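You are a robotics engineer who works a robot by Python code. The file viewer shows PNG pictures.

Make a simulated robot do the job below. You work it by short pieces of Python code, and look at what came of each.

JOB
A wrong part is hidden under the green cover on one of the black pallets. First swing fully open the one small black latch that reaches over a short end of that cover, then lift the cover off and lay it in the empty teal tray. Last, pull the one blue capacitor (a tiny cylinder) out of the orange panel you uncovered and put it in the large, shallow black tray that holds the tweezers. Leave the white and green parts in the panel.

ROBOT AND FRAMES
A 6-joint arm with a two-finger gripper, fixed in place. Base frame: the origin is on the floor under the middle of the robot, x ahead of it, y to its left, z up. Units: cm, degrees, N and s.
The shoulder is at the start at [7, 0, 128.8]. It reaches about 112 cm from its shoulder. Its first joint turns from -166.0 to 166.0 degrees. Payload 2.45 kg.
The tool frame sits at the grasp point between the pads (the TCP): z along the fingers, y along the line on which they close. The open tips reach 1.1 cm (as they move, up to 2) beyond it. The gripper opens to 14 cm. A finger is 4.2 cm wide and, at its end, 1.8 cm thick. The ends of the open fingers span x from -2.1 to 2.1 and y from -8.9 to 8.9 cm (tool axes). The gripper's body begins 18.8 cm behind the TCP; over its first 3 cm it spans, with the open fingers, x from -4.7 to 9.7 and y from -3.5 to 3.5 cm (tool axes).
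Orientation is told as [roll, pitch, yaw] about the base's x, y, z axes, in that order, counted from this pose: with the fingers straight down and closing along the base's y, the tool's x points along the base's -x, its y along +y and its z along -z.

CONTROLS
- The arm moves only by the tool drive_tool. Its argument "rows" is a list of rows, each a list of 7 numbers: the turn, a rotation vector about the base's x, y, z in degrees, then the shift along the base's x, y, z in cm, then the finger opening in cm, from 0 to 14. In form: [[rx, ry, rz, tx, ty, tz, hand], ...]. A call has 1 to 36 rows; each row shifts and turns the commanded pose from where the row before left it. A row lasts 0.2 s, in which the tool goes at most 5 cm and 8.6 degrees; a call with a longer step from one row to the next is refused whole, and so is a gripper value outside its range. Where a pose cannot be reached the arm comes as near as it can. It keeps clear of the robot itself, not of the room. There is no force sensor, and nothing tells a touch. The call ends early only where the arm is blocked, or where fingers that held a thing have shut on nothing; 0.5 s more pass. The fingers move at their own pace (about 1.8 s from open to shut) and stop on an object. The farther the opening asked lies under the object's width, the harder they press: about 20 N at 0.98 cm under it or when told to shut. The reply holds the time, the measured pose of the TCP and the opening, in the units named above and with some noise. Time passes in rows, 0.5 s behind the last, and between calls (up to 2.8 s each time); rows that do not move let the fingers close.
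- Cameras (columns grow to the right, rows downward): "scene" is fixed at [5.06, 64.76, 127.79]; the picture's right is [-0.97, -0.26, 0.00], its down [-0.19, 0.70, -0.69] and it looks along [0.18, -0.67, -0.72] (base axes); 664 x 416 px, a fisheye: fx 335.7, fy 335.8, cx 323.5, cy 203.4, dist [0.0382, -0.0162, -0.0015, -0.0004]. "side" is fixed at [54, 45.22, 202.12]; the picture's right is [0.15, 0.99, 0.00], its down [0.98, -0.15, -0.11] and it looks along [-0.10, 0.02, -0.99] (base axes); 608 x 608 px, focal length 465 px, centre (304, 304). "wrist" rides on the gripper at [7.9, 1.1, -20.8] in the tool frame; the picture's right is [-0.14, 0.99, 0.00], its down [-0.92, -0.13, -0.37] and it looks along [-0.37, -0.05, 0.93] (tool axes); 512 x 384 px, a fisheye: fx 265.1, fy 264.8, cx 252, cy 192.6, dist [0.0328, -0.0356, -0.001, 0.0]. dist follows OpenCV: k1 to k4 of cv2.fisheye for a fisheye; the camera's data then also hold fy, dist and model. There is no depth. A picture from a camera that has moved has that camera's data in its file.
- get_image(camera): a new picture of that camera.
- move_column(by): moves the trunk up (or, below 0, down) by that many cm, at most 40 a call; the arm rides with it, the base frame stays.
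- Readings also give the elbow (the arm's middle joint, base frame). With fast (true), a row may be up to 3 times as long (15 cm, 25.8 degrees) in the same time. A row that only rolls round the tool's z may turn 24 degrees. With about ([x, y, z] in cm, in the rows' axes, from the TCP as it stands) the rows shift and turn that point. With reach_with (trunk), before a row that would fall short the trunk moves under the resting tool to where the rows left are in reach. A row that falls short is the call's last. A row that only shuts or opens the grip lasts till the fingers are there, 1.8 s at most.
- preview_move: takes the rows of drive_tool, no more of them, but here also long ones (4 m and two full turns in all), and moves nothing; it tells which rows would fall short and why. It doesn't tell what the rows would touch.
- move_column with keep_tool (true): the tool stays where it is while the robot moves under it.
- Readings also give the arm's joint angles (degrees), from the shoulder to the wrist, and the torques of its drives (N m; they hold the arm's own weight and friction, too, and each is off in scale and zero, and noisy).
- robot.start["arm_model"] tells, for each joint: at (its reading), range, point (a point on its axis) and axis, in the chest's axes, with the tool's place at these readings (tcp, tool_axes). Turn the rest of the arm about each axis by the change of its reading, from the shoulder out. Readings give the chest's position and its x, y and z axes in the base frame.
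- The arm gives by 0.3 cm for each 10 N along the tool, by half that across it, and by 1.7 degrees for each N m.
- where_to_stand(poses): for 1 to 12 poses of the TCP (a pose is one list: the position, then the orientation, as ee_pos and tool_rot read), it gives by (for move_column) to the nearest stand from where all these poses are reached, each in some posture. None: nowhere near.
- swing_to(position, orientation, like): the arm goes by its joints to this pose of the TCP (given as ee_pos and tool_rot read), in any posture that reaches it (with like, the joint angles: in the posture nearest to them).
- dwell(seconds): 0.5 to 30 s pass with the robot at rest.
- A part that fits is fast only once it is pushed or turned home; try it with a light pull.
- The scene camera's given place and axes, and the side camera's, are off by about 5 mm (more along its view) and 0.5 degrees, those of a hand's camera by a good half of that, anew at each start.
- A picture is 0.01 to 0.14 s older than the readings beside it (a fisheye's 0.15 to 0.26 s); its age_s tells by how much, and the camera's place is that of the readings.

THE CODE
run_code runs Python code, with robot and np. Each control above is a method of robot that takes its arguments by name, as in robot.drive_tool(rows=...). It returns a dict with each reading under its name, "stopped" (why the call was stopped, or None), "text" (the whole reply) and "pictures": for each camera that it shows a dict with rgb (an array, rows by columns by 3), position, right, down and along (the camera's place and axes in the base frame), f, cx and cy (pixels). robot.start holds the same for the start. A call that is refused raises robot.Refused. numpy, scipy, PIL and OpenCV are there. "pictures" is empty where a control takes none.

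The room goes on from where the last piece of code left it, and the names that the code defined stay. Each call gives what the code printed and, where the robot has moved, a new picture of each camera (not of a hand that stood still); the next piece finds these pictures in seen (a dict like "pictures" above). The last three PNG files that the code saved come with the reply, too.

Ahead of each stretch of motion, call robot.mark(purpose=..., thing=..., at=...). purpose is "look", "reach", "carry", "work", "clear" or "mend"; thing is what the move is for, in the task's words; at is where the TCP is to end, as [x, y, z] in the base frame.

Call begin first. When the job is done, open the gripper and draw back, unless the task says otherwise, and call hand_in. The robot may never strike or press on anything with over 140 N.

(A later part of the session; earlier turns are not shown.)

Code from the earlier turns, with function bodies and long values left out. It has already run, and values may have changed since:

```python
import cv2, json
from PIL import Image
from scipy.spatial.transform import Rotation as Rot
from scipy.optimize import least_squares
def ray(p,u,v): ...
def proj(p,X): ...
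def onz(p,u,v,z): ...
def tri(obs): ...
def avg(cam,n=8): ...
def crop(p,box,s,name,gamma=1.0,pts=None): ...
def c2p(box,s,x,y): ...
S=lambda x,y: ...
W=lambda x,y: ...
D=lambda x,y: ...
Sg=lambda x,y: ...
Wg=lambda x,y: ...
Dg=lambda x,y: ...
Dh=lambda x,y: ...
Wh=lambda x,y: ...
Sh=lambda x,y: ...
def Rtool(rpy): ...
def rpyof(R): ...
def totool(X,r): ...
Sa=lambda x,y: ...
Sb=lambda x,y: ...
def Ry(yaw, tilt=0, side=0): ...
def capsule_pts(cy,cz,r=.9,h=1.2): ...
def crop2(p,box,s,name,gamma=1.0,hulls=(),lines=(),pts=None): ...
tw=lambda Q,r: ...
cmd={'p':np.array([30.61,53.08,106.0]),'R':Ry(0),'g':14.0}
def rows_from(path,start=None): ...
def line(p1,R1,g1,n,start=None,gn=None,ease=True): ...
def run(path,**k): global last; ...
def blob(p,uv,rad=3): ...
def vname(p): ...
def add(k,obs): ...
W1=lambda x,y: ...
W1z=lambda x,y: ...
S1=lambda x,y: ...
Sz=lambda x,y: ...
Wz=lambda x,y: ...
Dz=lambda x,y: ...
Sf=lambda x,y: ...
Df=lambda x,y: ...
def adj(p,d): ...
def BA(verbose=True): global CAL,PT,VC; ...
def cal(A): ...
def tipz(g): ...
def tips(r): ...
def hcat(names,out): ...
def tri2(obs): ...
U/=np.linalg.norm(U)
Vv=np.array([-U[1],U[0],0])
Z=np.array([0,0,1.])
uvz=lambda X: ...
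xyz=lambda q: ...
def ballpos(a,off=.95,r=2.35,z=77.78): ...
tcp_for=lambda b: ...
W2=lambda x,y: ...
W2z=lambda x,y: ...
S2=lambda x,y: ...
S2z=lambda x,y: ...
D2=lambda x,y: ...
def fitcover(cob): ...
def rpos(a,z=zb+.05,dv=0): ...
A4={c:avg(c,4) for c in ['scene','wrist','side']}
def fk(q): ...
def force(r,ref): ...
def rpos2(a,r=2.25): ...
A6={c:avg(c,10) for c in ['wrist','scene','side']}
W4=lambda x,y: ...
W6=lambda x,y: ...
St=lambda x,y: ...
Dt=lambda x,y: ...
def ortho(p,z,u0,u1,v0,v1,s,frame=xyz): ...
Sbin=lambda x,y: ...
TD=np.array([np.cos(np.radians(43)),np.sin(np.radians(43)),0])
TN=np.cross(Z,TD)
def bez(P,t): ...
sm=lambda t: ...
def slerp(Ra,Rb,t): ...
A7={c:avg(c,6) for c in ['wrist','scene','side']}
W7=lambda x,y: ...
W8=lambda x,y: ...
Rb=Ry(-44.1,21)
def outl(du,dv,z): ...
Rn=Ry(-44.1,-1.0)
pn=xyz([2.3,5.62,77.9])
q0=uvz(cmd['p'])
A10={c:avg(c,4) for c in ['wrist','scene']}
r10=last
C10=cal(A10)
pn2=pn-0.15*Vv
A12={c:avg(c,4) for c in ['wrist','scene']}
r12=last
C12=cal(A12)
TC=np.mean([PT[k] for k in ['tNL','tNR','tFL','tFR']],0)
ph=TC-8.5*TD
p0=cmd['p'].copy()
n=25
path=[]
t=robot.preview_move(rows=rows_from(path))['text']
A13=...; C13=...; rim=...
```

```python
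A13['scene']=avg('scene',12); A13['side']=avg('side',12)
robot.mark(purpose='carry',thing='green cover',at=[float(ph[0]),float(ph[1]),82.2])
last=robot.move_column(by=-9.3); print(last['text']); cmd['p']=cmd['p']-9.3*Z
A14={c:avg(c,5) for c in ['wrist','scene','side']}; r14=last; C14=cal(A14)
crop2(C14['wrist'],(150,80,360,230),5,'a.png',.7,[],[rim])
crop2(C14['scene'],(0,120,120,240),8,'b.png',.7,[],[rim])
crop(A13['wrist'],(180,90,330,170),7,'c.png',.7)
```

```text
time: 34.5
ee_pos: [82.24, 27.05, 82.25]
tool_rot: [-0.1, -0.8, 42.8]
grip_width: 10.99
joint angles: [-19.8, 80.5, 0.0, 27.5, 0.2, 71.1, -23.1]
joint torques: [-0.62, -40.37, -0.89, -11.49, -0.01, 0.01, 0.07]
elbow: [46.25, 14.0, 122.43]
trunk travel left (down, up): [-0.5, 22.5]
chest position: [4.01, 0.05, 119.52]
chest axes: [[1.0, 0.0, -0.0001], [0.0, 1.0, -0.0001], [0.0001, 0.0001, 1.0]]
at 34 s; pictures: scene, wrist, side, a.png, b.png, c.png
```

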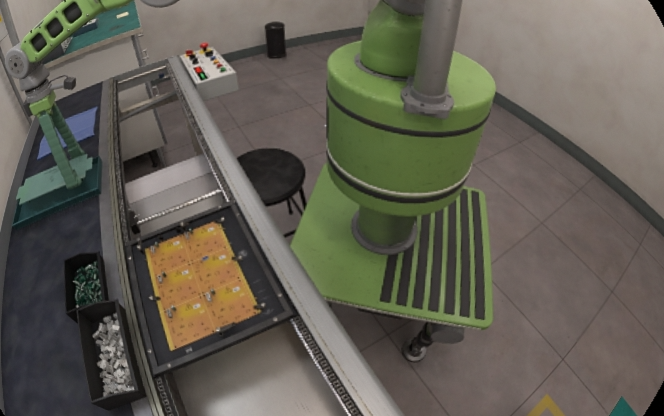

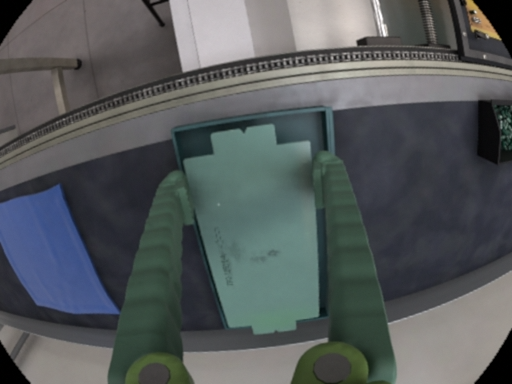

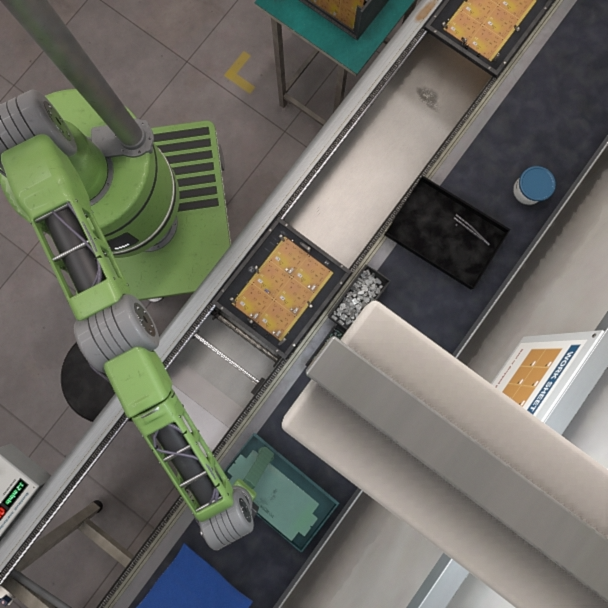

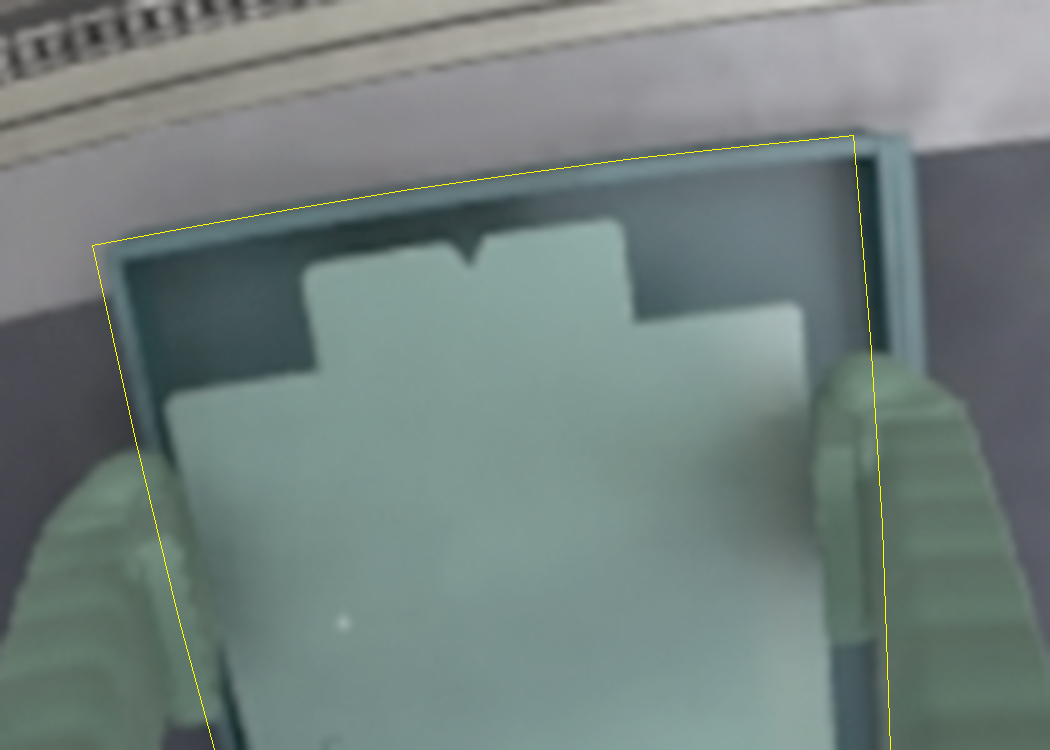

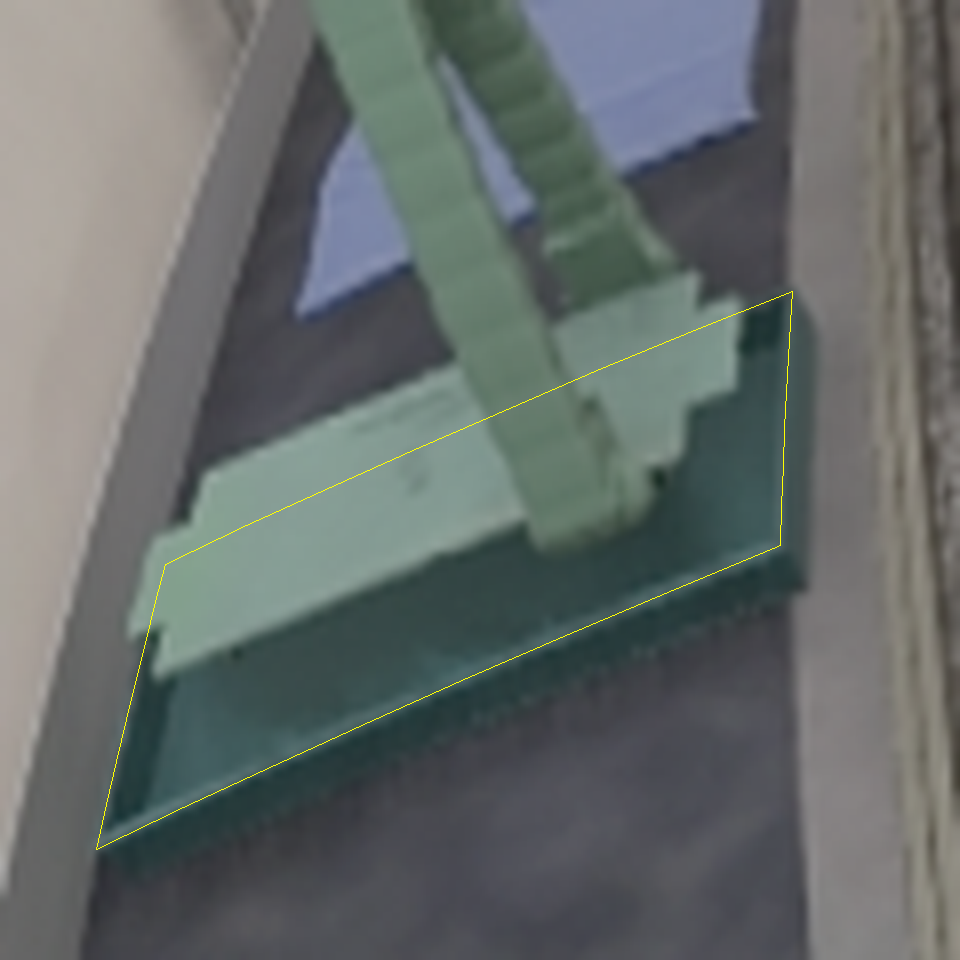

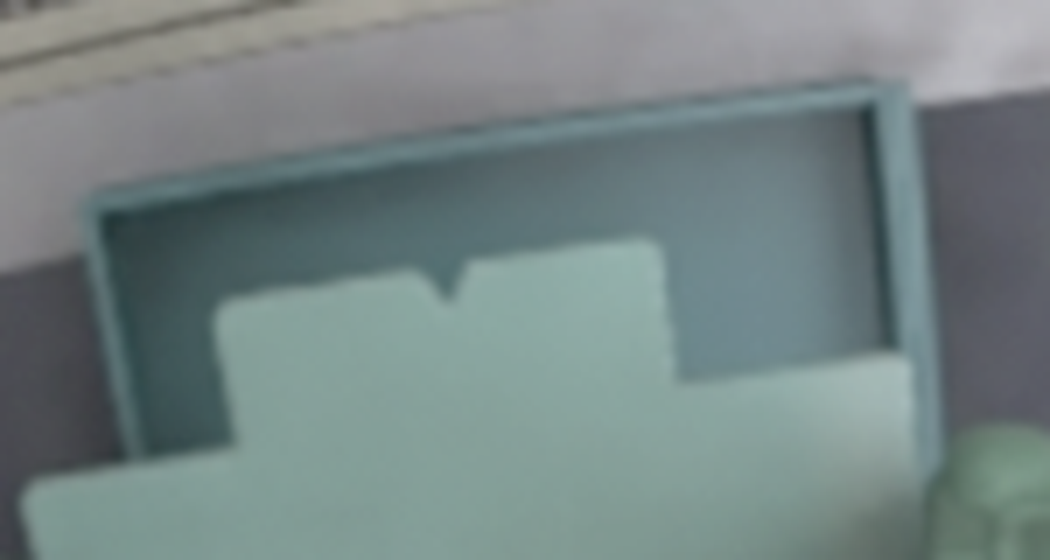

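```python
w13=lambda x,y:(C13['wrist'],c2p((180,90),7,x,y)); w14=lambda x,y:(C14['wrist'],c2p((150,80),5,x,y))
Mt=np.stack([TD,TN,Z],1); Ot=np.array([*cmd['p'][:2],0]); tt=lambda X:(X-Ot)@Mt
for n,o in {'inR':[w13(99,212),w14(121,261)],'inL':[w13(874,102),w14(876,152)],'outR':[w13(80,203),w14(101,247)],'outL':[w13(912,84),w14(912,135)]}.items():
    X,e=tri(o); print(n,tt(X).round(2),e,[tt(onz(p,*uv,78.0)).round(2) for p,uv in o])
cob14={'c1':[w14(163,396)],'c2':[w14(801,301)],'in1':[w14(317,372)],'in2':[w14(633,325)],'tab2':[w14(622,217)]}
for k,xy in {'c4':(476,1030),'c3':(836,986),'in3':(743,1002),'in4':(568,1022),'tab4':(576,1058),'tab3':(744,1036)}.items(): cob14[k]=[(C14['wrist'],c2p((110,70),4,*xy))]
def fitcover2(cob,x0):
    c=np.mean([PT[k] for k in ['c1','c2','c3','c4']],0)
    T=lambda x,X:x[:3]+Rot.from_rotvec(x[3:],degrees=True).apply(X-c)
    s=least_squares(lambda x:np.concatenate([proj(v,T(x,PT[k]))-uv for k,o in cob.items() for v,uv in o]),x0)
    print('rms',np.sqrt(np.mean(s.fun**2))); return lambda X:T(s.x,X)
T14=fitcover2(cob14,np.array([88,33,81,0,0,87.]))
for k in ['c1','c2','c3','c4','tab2','tab3']: print(k,tt(T14(PT[k])).round(2))
for k in ['tNL','tNR','tFL','tFR','tNLb','tFRf']: print(k,tt(PT[k]).round(2))
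o=ortho(C14['wrist'],78.0,-8,25,-11,11,30,frame=lambda q:Ot+q@Mt.T); o=(255*(o/255.)**.7).astype(np.uint8)
for v in range(-10,11,5): cv2.line(o,((v+11)*30,0),((v+11)*30,20),(255,0,0),1)
for u in range(-5,25,5): cv2.line(o,(0,(u+8)*30),(20,(u+8)*30),(255,0,0),1)
Image.fromarray(o).save('a.png')
```

```text
inR [-5.19 -6.74 78.37] [array([0.1, 0.2]), array([-0.2, -0.3])] [array([-5.19, -6.84, 78.  ]), array([-5.12, -6.85, 78.  ])]
inL [-5.36  7.18 80.07] [array([ 0. , -0.2]), array([-0.1,  0.2])] [array([-5.17,  7.55, 78.  ]), array([-5.15,  7.73, 78.  ])]
outR [-5.46 -7.13 78.16] [array([-0.1, -0.2]), array([0.1, 0.2])] [array([-5.42, -7.16, 78.  ]), array([-5.46, -7.19, 78.  ])]
outL [-5.59  7.91 79.91] [array([ 0. , -0.1]), array([-0. ,  0.2])] [array([-5.43,  8.29, 78.  ]), array([-5.41,  8.47, 78.  ])]
rms 0.4063065275314716
c1 [-3.02 -5.58 81.24]
c2 [-3.1   5.39 81.2 ]
c3 [17.96  5.62 81.56]
c4 [18.13 -5.47 81.63]
tab2 [-4.88  2.54 81.19]
tab3 [19.81  2.83 81.62]
tNL [-5.49  7.34 77.85]
tNR [-5.51 -7.38 77.91]
tFL [22.48  7.6  77.9 ]
tFR [22.53 -7.56 77.86]
tNLb [-5.56  7.55 76.04]
tFRf [22.15 -7.58 76.27]
at 34 s; pictures: a.png
```

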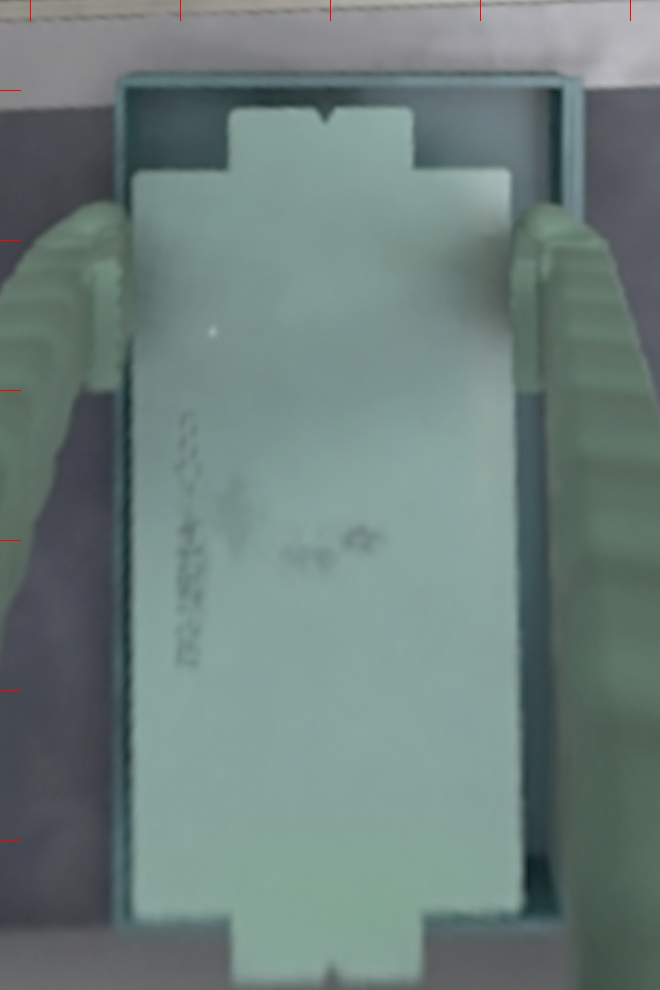

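```python
pl=Ot+0.4*TD+0.42*TN+79.45*Z; Rl=Ry(43,1.0); p0=cmd['p'].copy(); n=7
path=[(bez([p0,np.array([*pl[:2],81.3]),np.array([*pl[:2],80.3]),pl],sm(i/n)),Rl,9.7) for i in range(1,n+1)]
t=robot.preview_move(rows=rows_from(path))['text']; print(t)
if t.startswith('every'):
    robot.mark(purpose='carry',thing='green cover',at=[float(x) for x in pl])
    run(path); print(force(last,r14).round(1))
    A15={c:avg(c,4) for c in ['wrist','scene']}; r15=last; C15=cal(A15)
    crop2(C15['wrist'],(110,70,410,350),4,'a.png',.7,tips(r15))
    crop2(C15['scene'],(0,130,120,240),9,'b.png',.7)
```

```text
every row is in reach
None | cmd [82.17 27.71 79.45] [ 0. -1. 43.]
time: 36.2
ee_pos: [81.99, 27.63, 80.18]
tool_rot: [0.2, -1.2, 42.8]
grip_width: 10.99
joint angles: [-20.0, 83.2, 0.0, 25.2, 0.6, 70.5, -23.0]
joint torques: [-1.31, -32.3, -0.82, -8.46, -0.19, 0.17, 0.21]
elbow: [46.29, 14.34, 120.23]
joints allow a turn about the tool's z of: [190.0, -150.0]
trunk travel left (down, up): [-0.5, 22.5]
chest position: [3.9, -0.13, 119.35]
chest axes: [[1.0, 0.0, 0.0005], [0.0, 1.0, 0.0003], [-0.0005, -0.0003, 1.0]]
[-0.2 -0.2 -8.9]
at 36 s; pictures: scene, wrist, side, a.png, b.png
```

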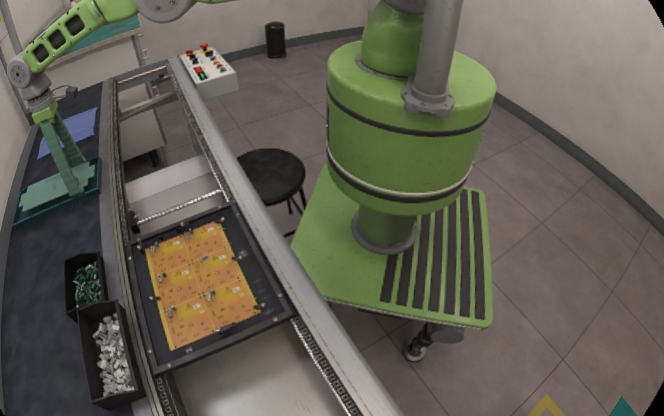

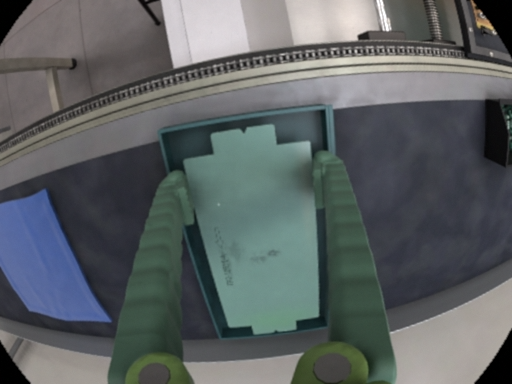

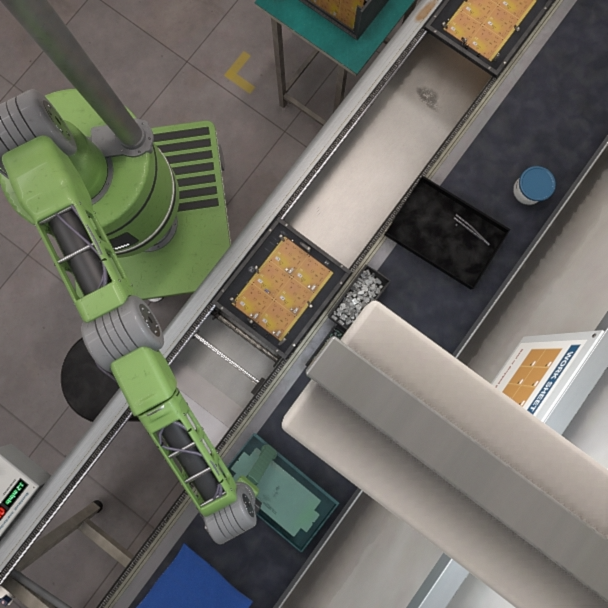

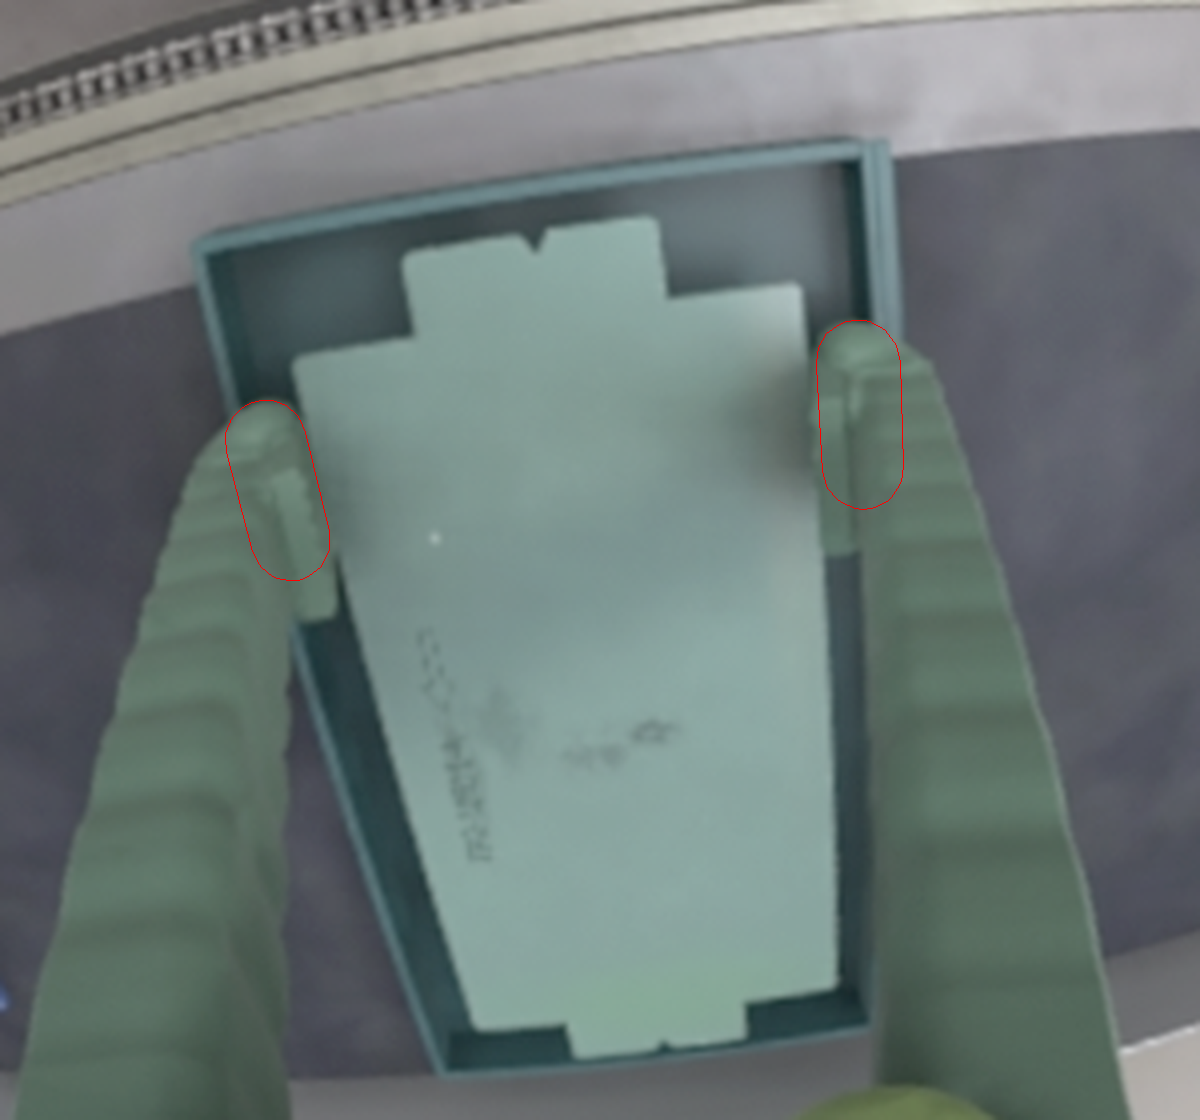

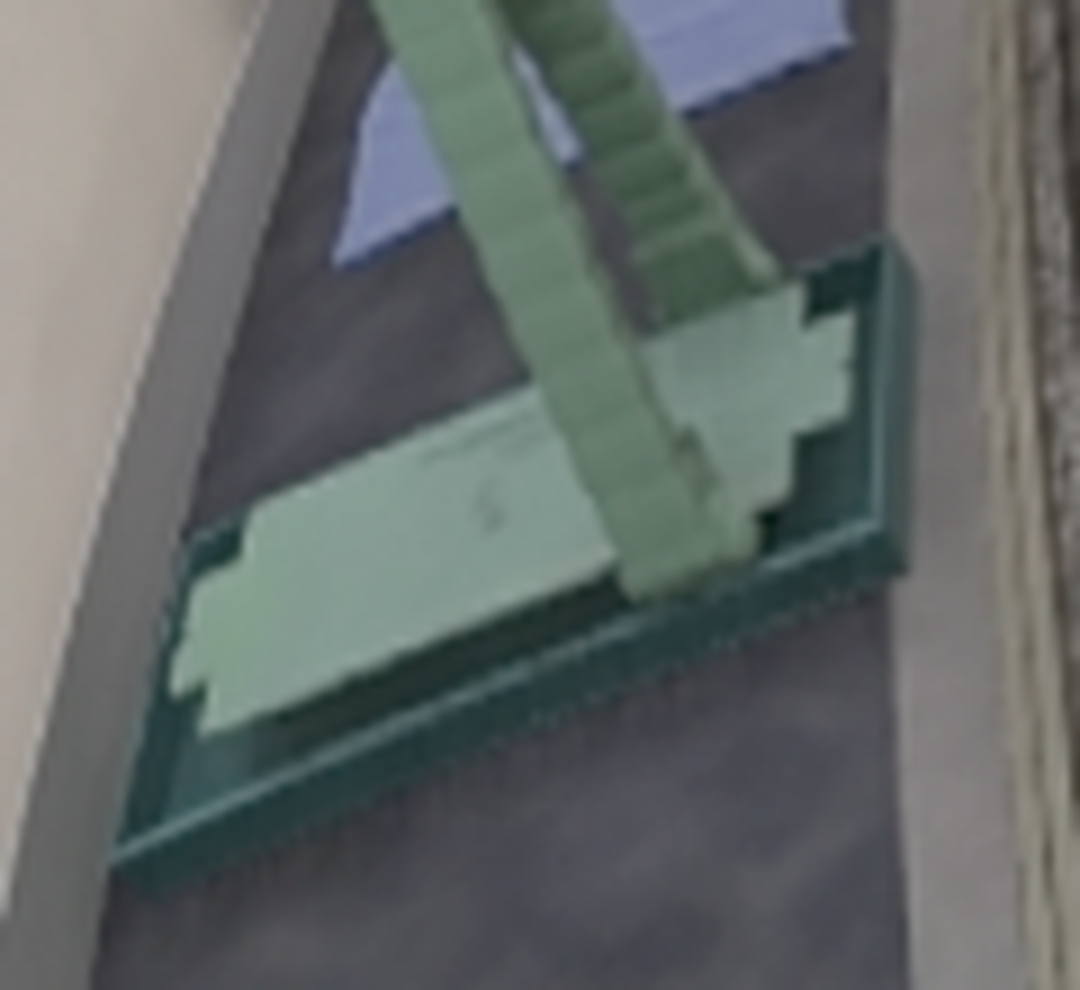

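```python
pr=pl.copy(); pr[2]=80.3
robot.mark(purpose='clear',thing='green cover',at=[float(x) for x in pr])
run([(pl+.5*Z,Rl,9.7),(pr,Rl,10.2),(pr,Rl,10.55),(pr,Rl,10.9),(pr,Rl,11.7)])
A16={c:avg(c,4) for c in ['wrist','scene','side']}; r16=last; C16=cal(A16)
crop2(C16['wrist'],(110,70,410,350),3,'a.png',.7)
crop(A13['scene'],(175,235,235,305),15,'b.png',.9)
crop(A13['side'],(245,260,300,315),18,'c.png',.9)
```

```text
None | cmd [82.17 27.71 80.3 ] [ 0. -1. 43.]
time: 37.5
ee_pos: [82.17, 27.73, 80.34]
tool_rot: [0.1, -1.1, 43.1]
grip_width: 11.67
joint angles: [-20.0, 82.6, 0.0, 26.1, 0.5, 70.2, -23.3]
joint torques: [-0.64, -39.86, -0.89, -10.8, 0.04, 0.09, 0.04]
elbow: [46.25, 14.52, 120.68]
joints allow a turn about the tool's z of: [190.0, -150.0]
trunk travel left (down, up): [-0.5, 22.5]
chest position: [3.94, -0.1, 119.33]
chest axes: [[1.0, 0.0, 0.0001], [0.0, 1.0, 0.0], [-0.0001, 0.0, 1.0]]
at 38 s; pictures: scene, wrist, side, a.png, b.png, c.png
```

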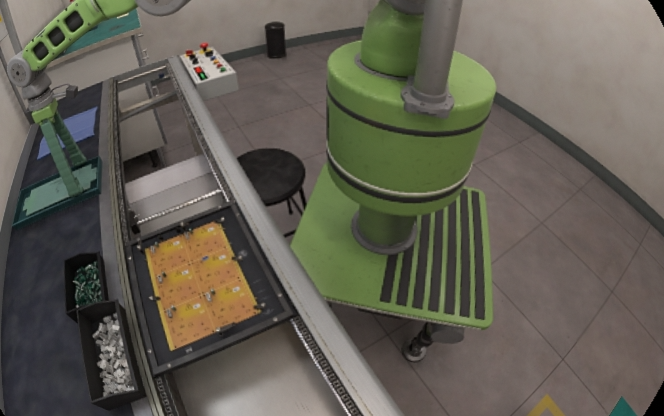

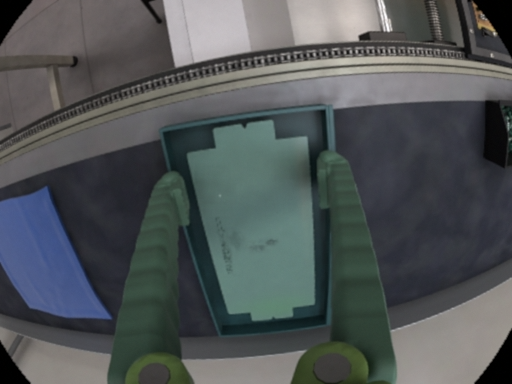

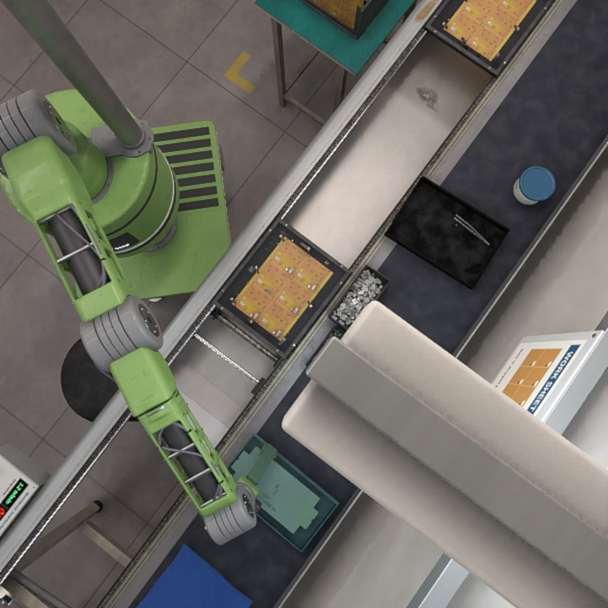

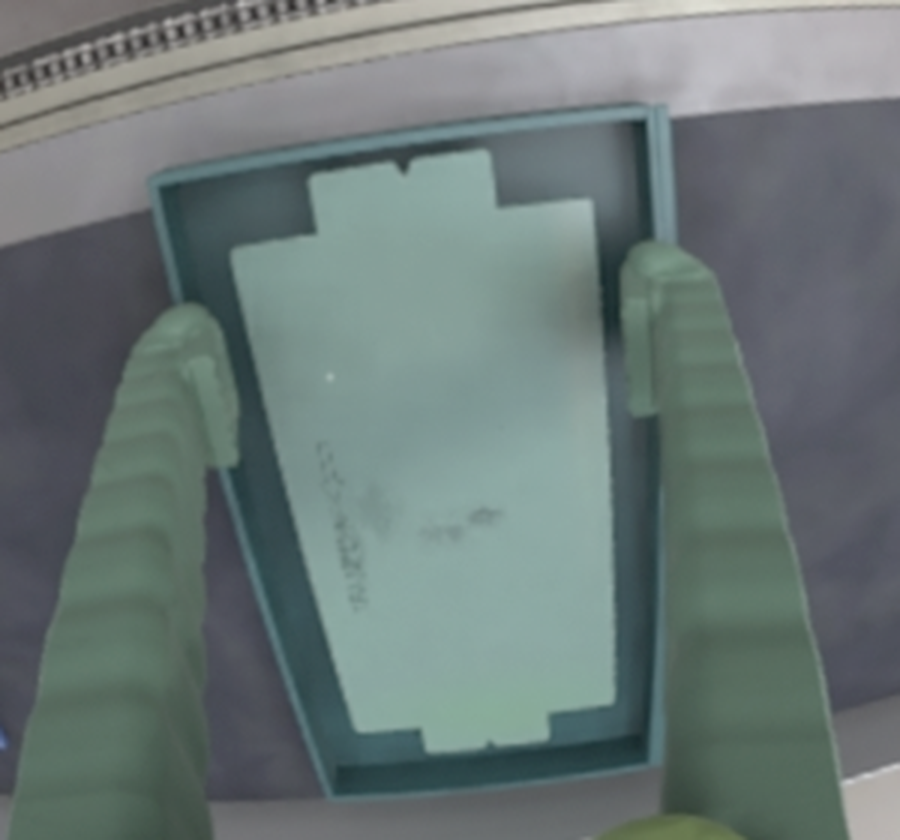

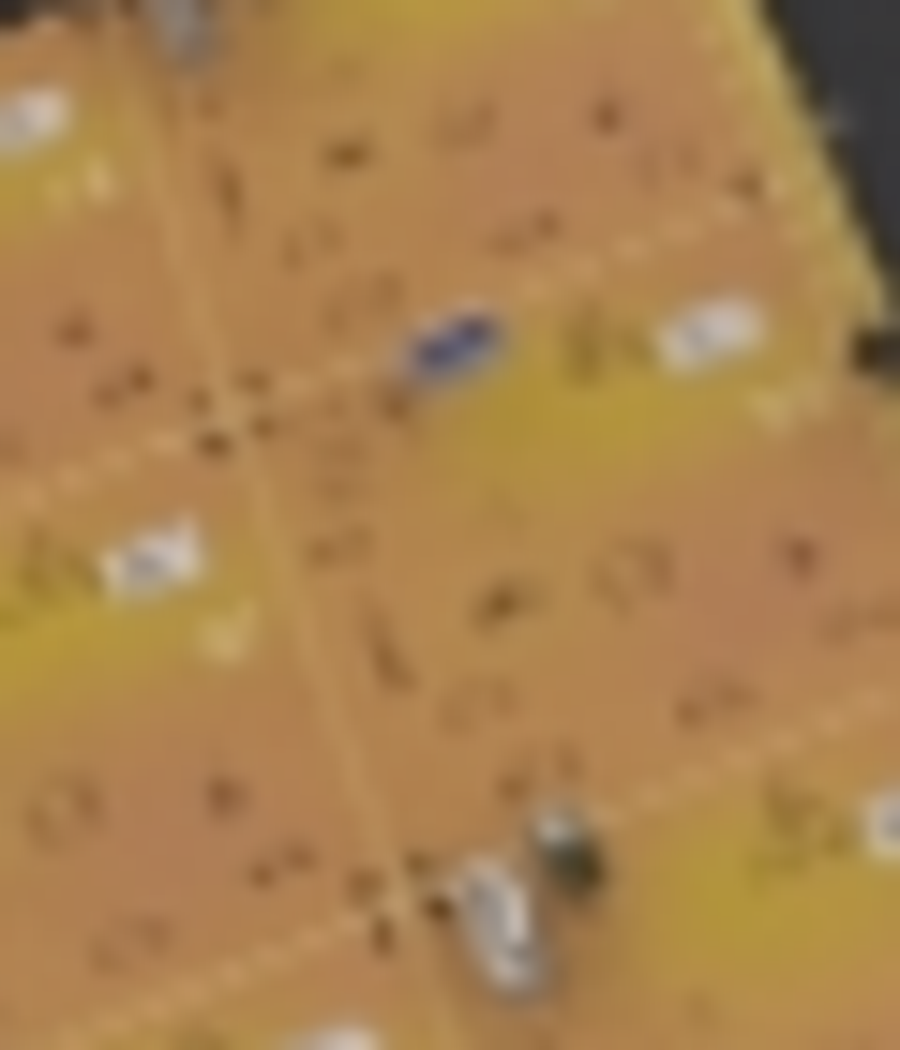

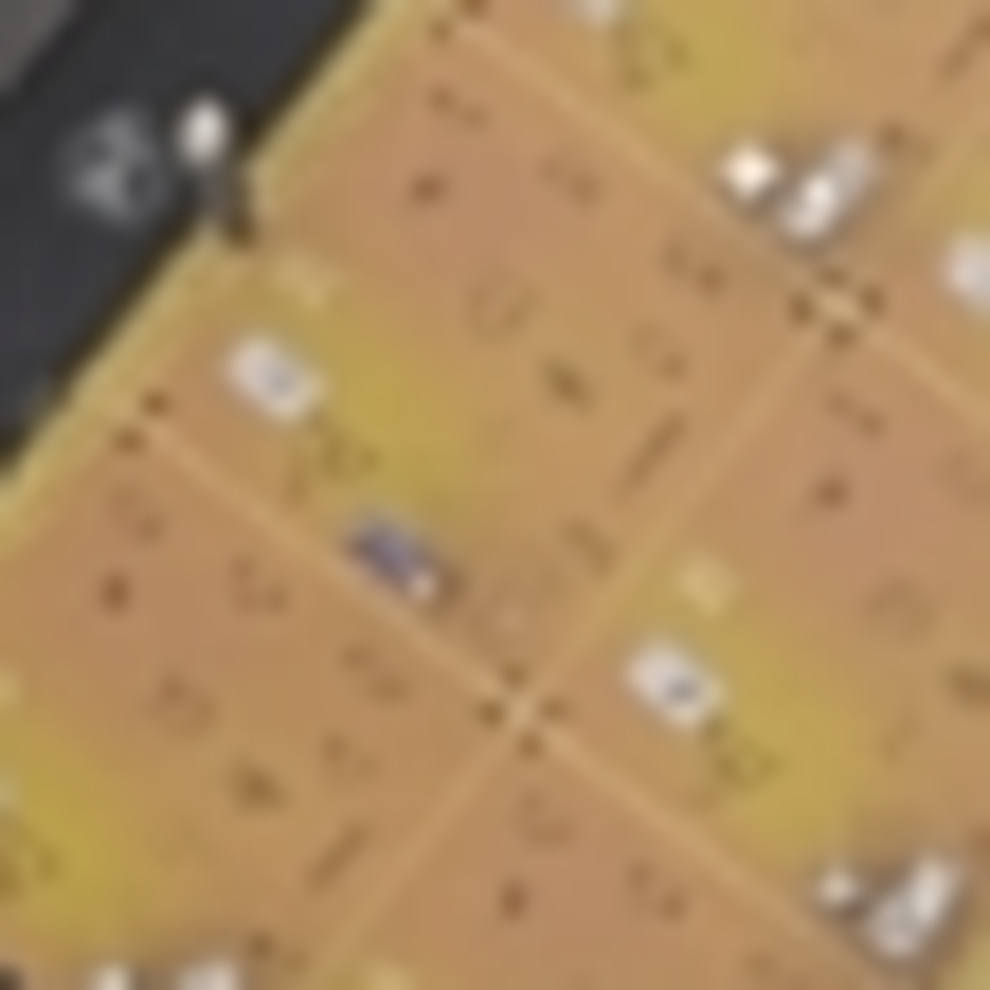

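```python
A16['scene']=avg('scene',16); A16['side']=avg('side',16); C16=cal(A16)
sq=lambda x,y:(C16['scene'],c2p((175,235),15,x,y)); dq=lambda x,y:(C16['side'],c2p((245,260),18,x,y))
def bluec(p,uv,rad=6):
    a=p['rgb'].astype(float); x0,y0=np.round(uv).astype(int); ys,xs=np.mgrid[y0-rad:y0+rad+1,x0-rad:x0+rad+1]
    w=a[ys,xs,2]-a[ys,xs,0]; bg=np.median(w); w=np.clip((w-bg)/(w.max()-bg),0,1); w[w<.2]=0
    c=np.array([(w*xs).sum(),(w*ys).sum()])/w.sum(); d=np.stack([xs-c[0],ys-c[1]],-1).reshape(-1,2)
    ev,evec=np.linalg.eigh((d*w.reshape(-1,1)).T@d/w.sum()); return c,np.sqrt(12*ev),w.sum()
oc=[]
for p,uv in (sq(455,347),dq(395,560)):
    c,sz,ar=bluec(p,uv); print(c,sz,ar); oc.append((p,c))
for n,o in {'cap':oc,'cross':[sq(231,411),dq(521,708)],'cross2':[sq(402,896),dq(836,304)],'lab':[sq(712,335),dq(272,378)],'lab2':[sq(154,566),dq(674,684)],'greentop':[sq(558,830),dq(750,172)]}.items():
    X,e=tri(o); print(n,uvz(X).round(2),e)
    if n=='cap': CAP=X
ims=[]
for p in (C16['scene'],C16['side'],cal(A4)['wrist'],cal(A6)['wrist'],cal(A7)['wrist'],cal(A13)['wrist']):
    q=uvz(CAP); ims.append(ortho(p,q[2],q[0]-2,q[0]+2,q[1]-2,q[1]+2,100)[:400,:400])
Image.fromarray(np.vstack([np.hstack(ims[:3]),np.hstack(ims[3:])])).save('a.png')
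Image.fromarray(np.hstack([ortho(p,75.4,-6,26,-10,16,25) for p in (C16['scene'],C16['side'])])).save('b.png')
```

```text
[204.61962913 257.883763  ] [4.0465235 6.8133721] 20.663551401869157
[266.49903288 290.50096712] [3.51105063 5.41305161] 13.605263157894738
cap [12.65  0.21 75.72] [array([-0.1,  0.1]), array([-0.1, -0.1])]
cross [13.37  3.13 75.52] [array([ 0.1, -0.1]), array([0.1, 0. ])]
cross2 [ 5.56  3.34 75.47] [array([-0.,  0.]), array([-0., -0.])]
lab [11.5  -2.98 75.34] [array([ 0., -0.]), array([0., 0.])]
lab2 [11.71  4.78 75.35] [array([ 0.1, -0.1]), array([0.1, 0. ])]
greentop [ 4.8   1.22 76.53] [array([-0.,  0.]), array([-0., -0.])]
at 38 s; pictures: a.png, b.png
```

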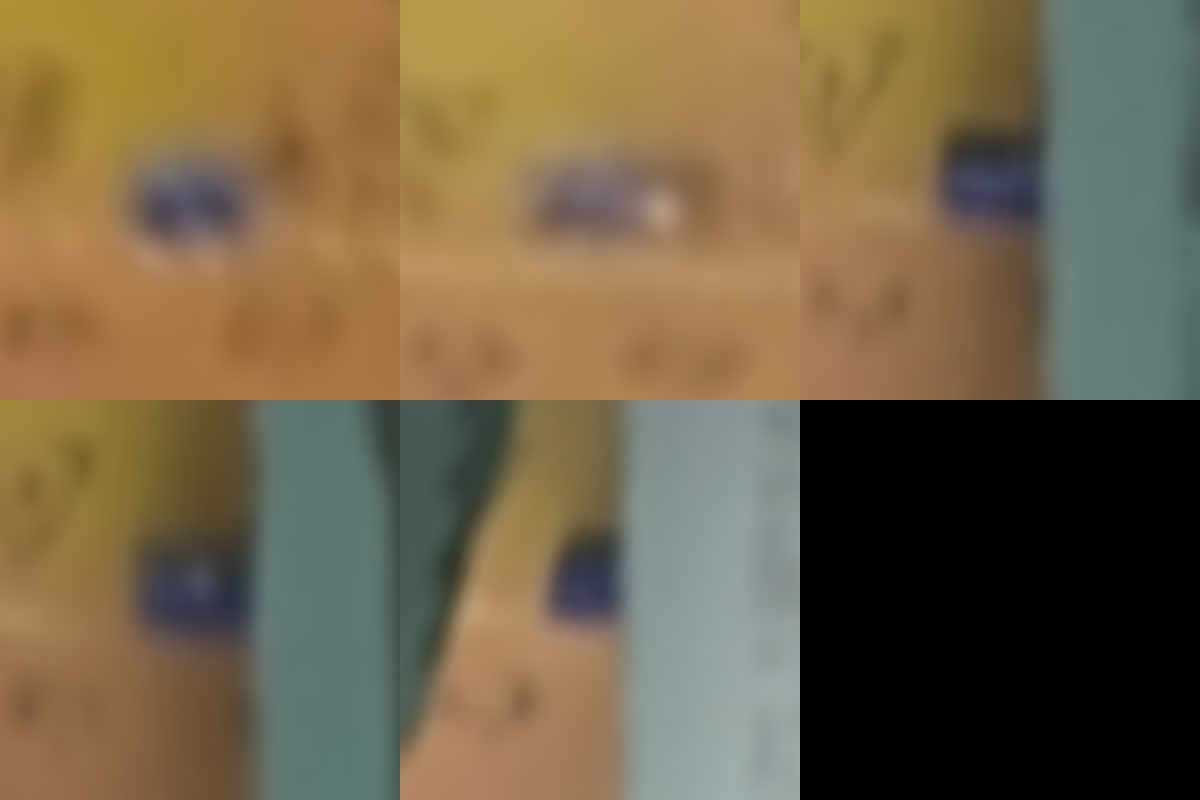

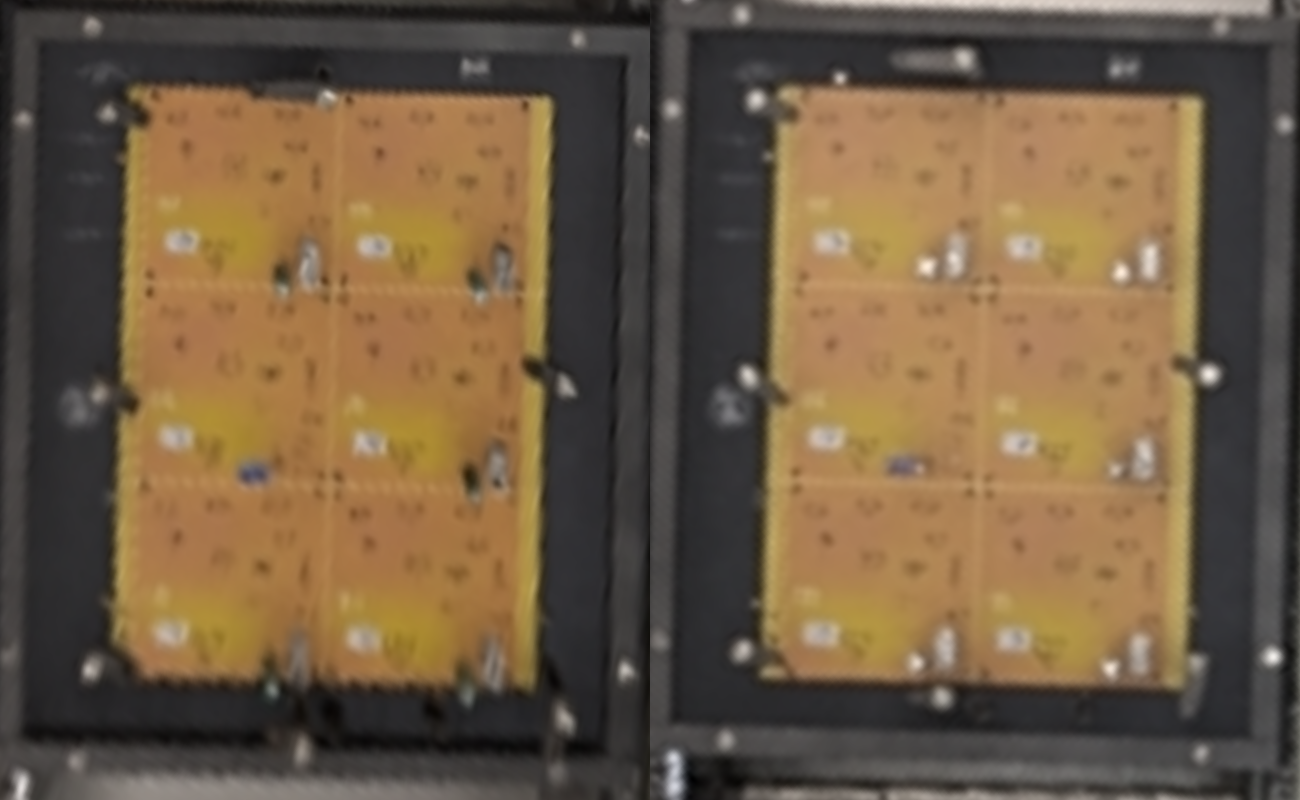

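```python
pc=np.array([CAP[0],CAP[1],80.2]); p0=cmd['p'].copy(); n=21; path=[]
for i in range(1,n+1):
    t=sm(i/n); w=sm((i-2)/(n-3))
    path.append((bez([p0,p0+10*Z-2*TD,pc+10*Z+4*U,pc],t),Ry(43-88.5*w,1-w),11.7 if i<4 else 2.4))
t=robot.preview_move(rows=rows_from(path))['text']; rr=np.array(rows_from(path)); print(t,np.linalg.norm(rr[:,3:6],axis=1).max(),np.linalg.norm(rr[:,:3],axis=1).max())
if t.startswith('every') and np.linalg.norm(rr[:,3:6],axis=1).max()<5:
    robot.mark(purpose='reach',thing='blue capacitor',at=[float(x) for x in pc])
    run(path)
    A17={c:avg(c,10) for c in ['wrist','scene','side']}; r17=last; C17=cal(A17)
    crop2(C17['wrist'],(205,140,295,230),11,'a.png',.8,tips(r17),[],[CAP])
    crop2(C17['scene'],(160,215,250,305),10,'b.png',.8,tips(r17),[],[CAP])
    crop(C17['wrist'],(110,0,430,300),4,'c.png',.8)
```

```text
every row is in reach 4.801387350891643 7.345118420913068
None | cmd [35.96 37.21 80.2 ] [  0.    0.  -45.5]
time: 42.2
ee_pos: [35.82, 37.4, 80.12]
tool_rot: [0.1, -0.1, -45.6]
grip_width: 2.39
joint angles: [-52.3, 42.7, 0.0, 118.8, -0.3, 18.4, 98.2]
joint torques: [-0.85, -26.66, -0.92, -4.84, -0.15, 0.13, 0.15]
elbow: [25.99, 24.77, 147.21]
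joints allow a turn about the tool's z of: [70.0, -270.0]
trunk travel left (down, up): [-0.5, 22.5]
chest position: [3.94, -0.09, 119.33]
chest axes: [[1.0, 0.0, 0.0001], [0.0, 1.0, 0.0], [-0.0001, 0.0, 1.0]]
at 42 s; pictures: scene, wrist, side, a.png, b.png, c.png
```

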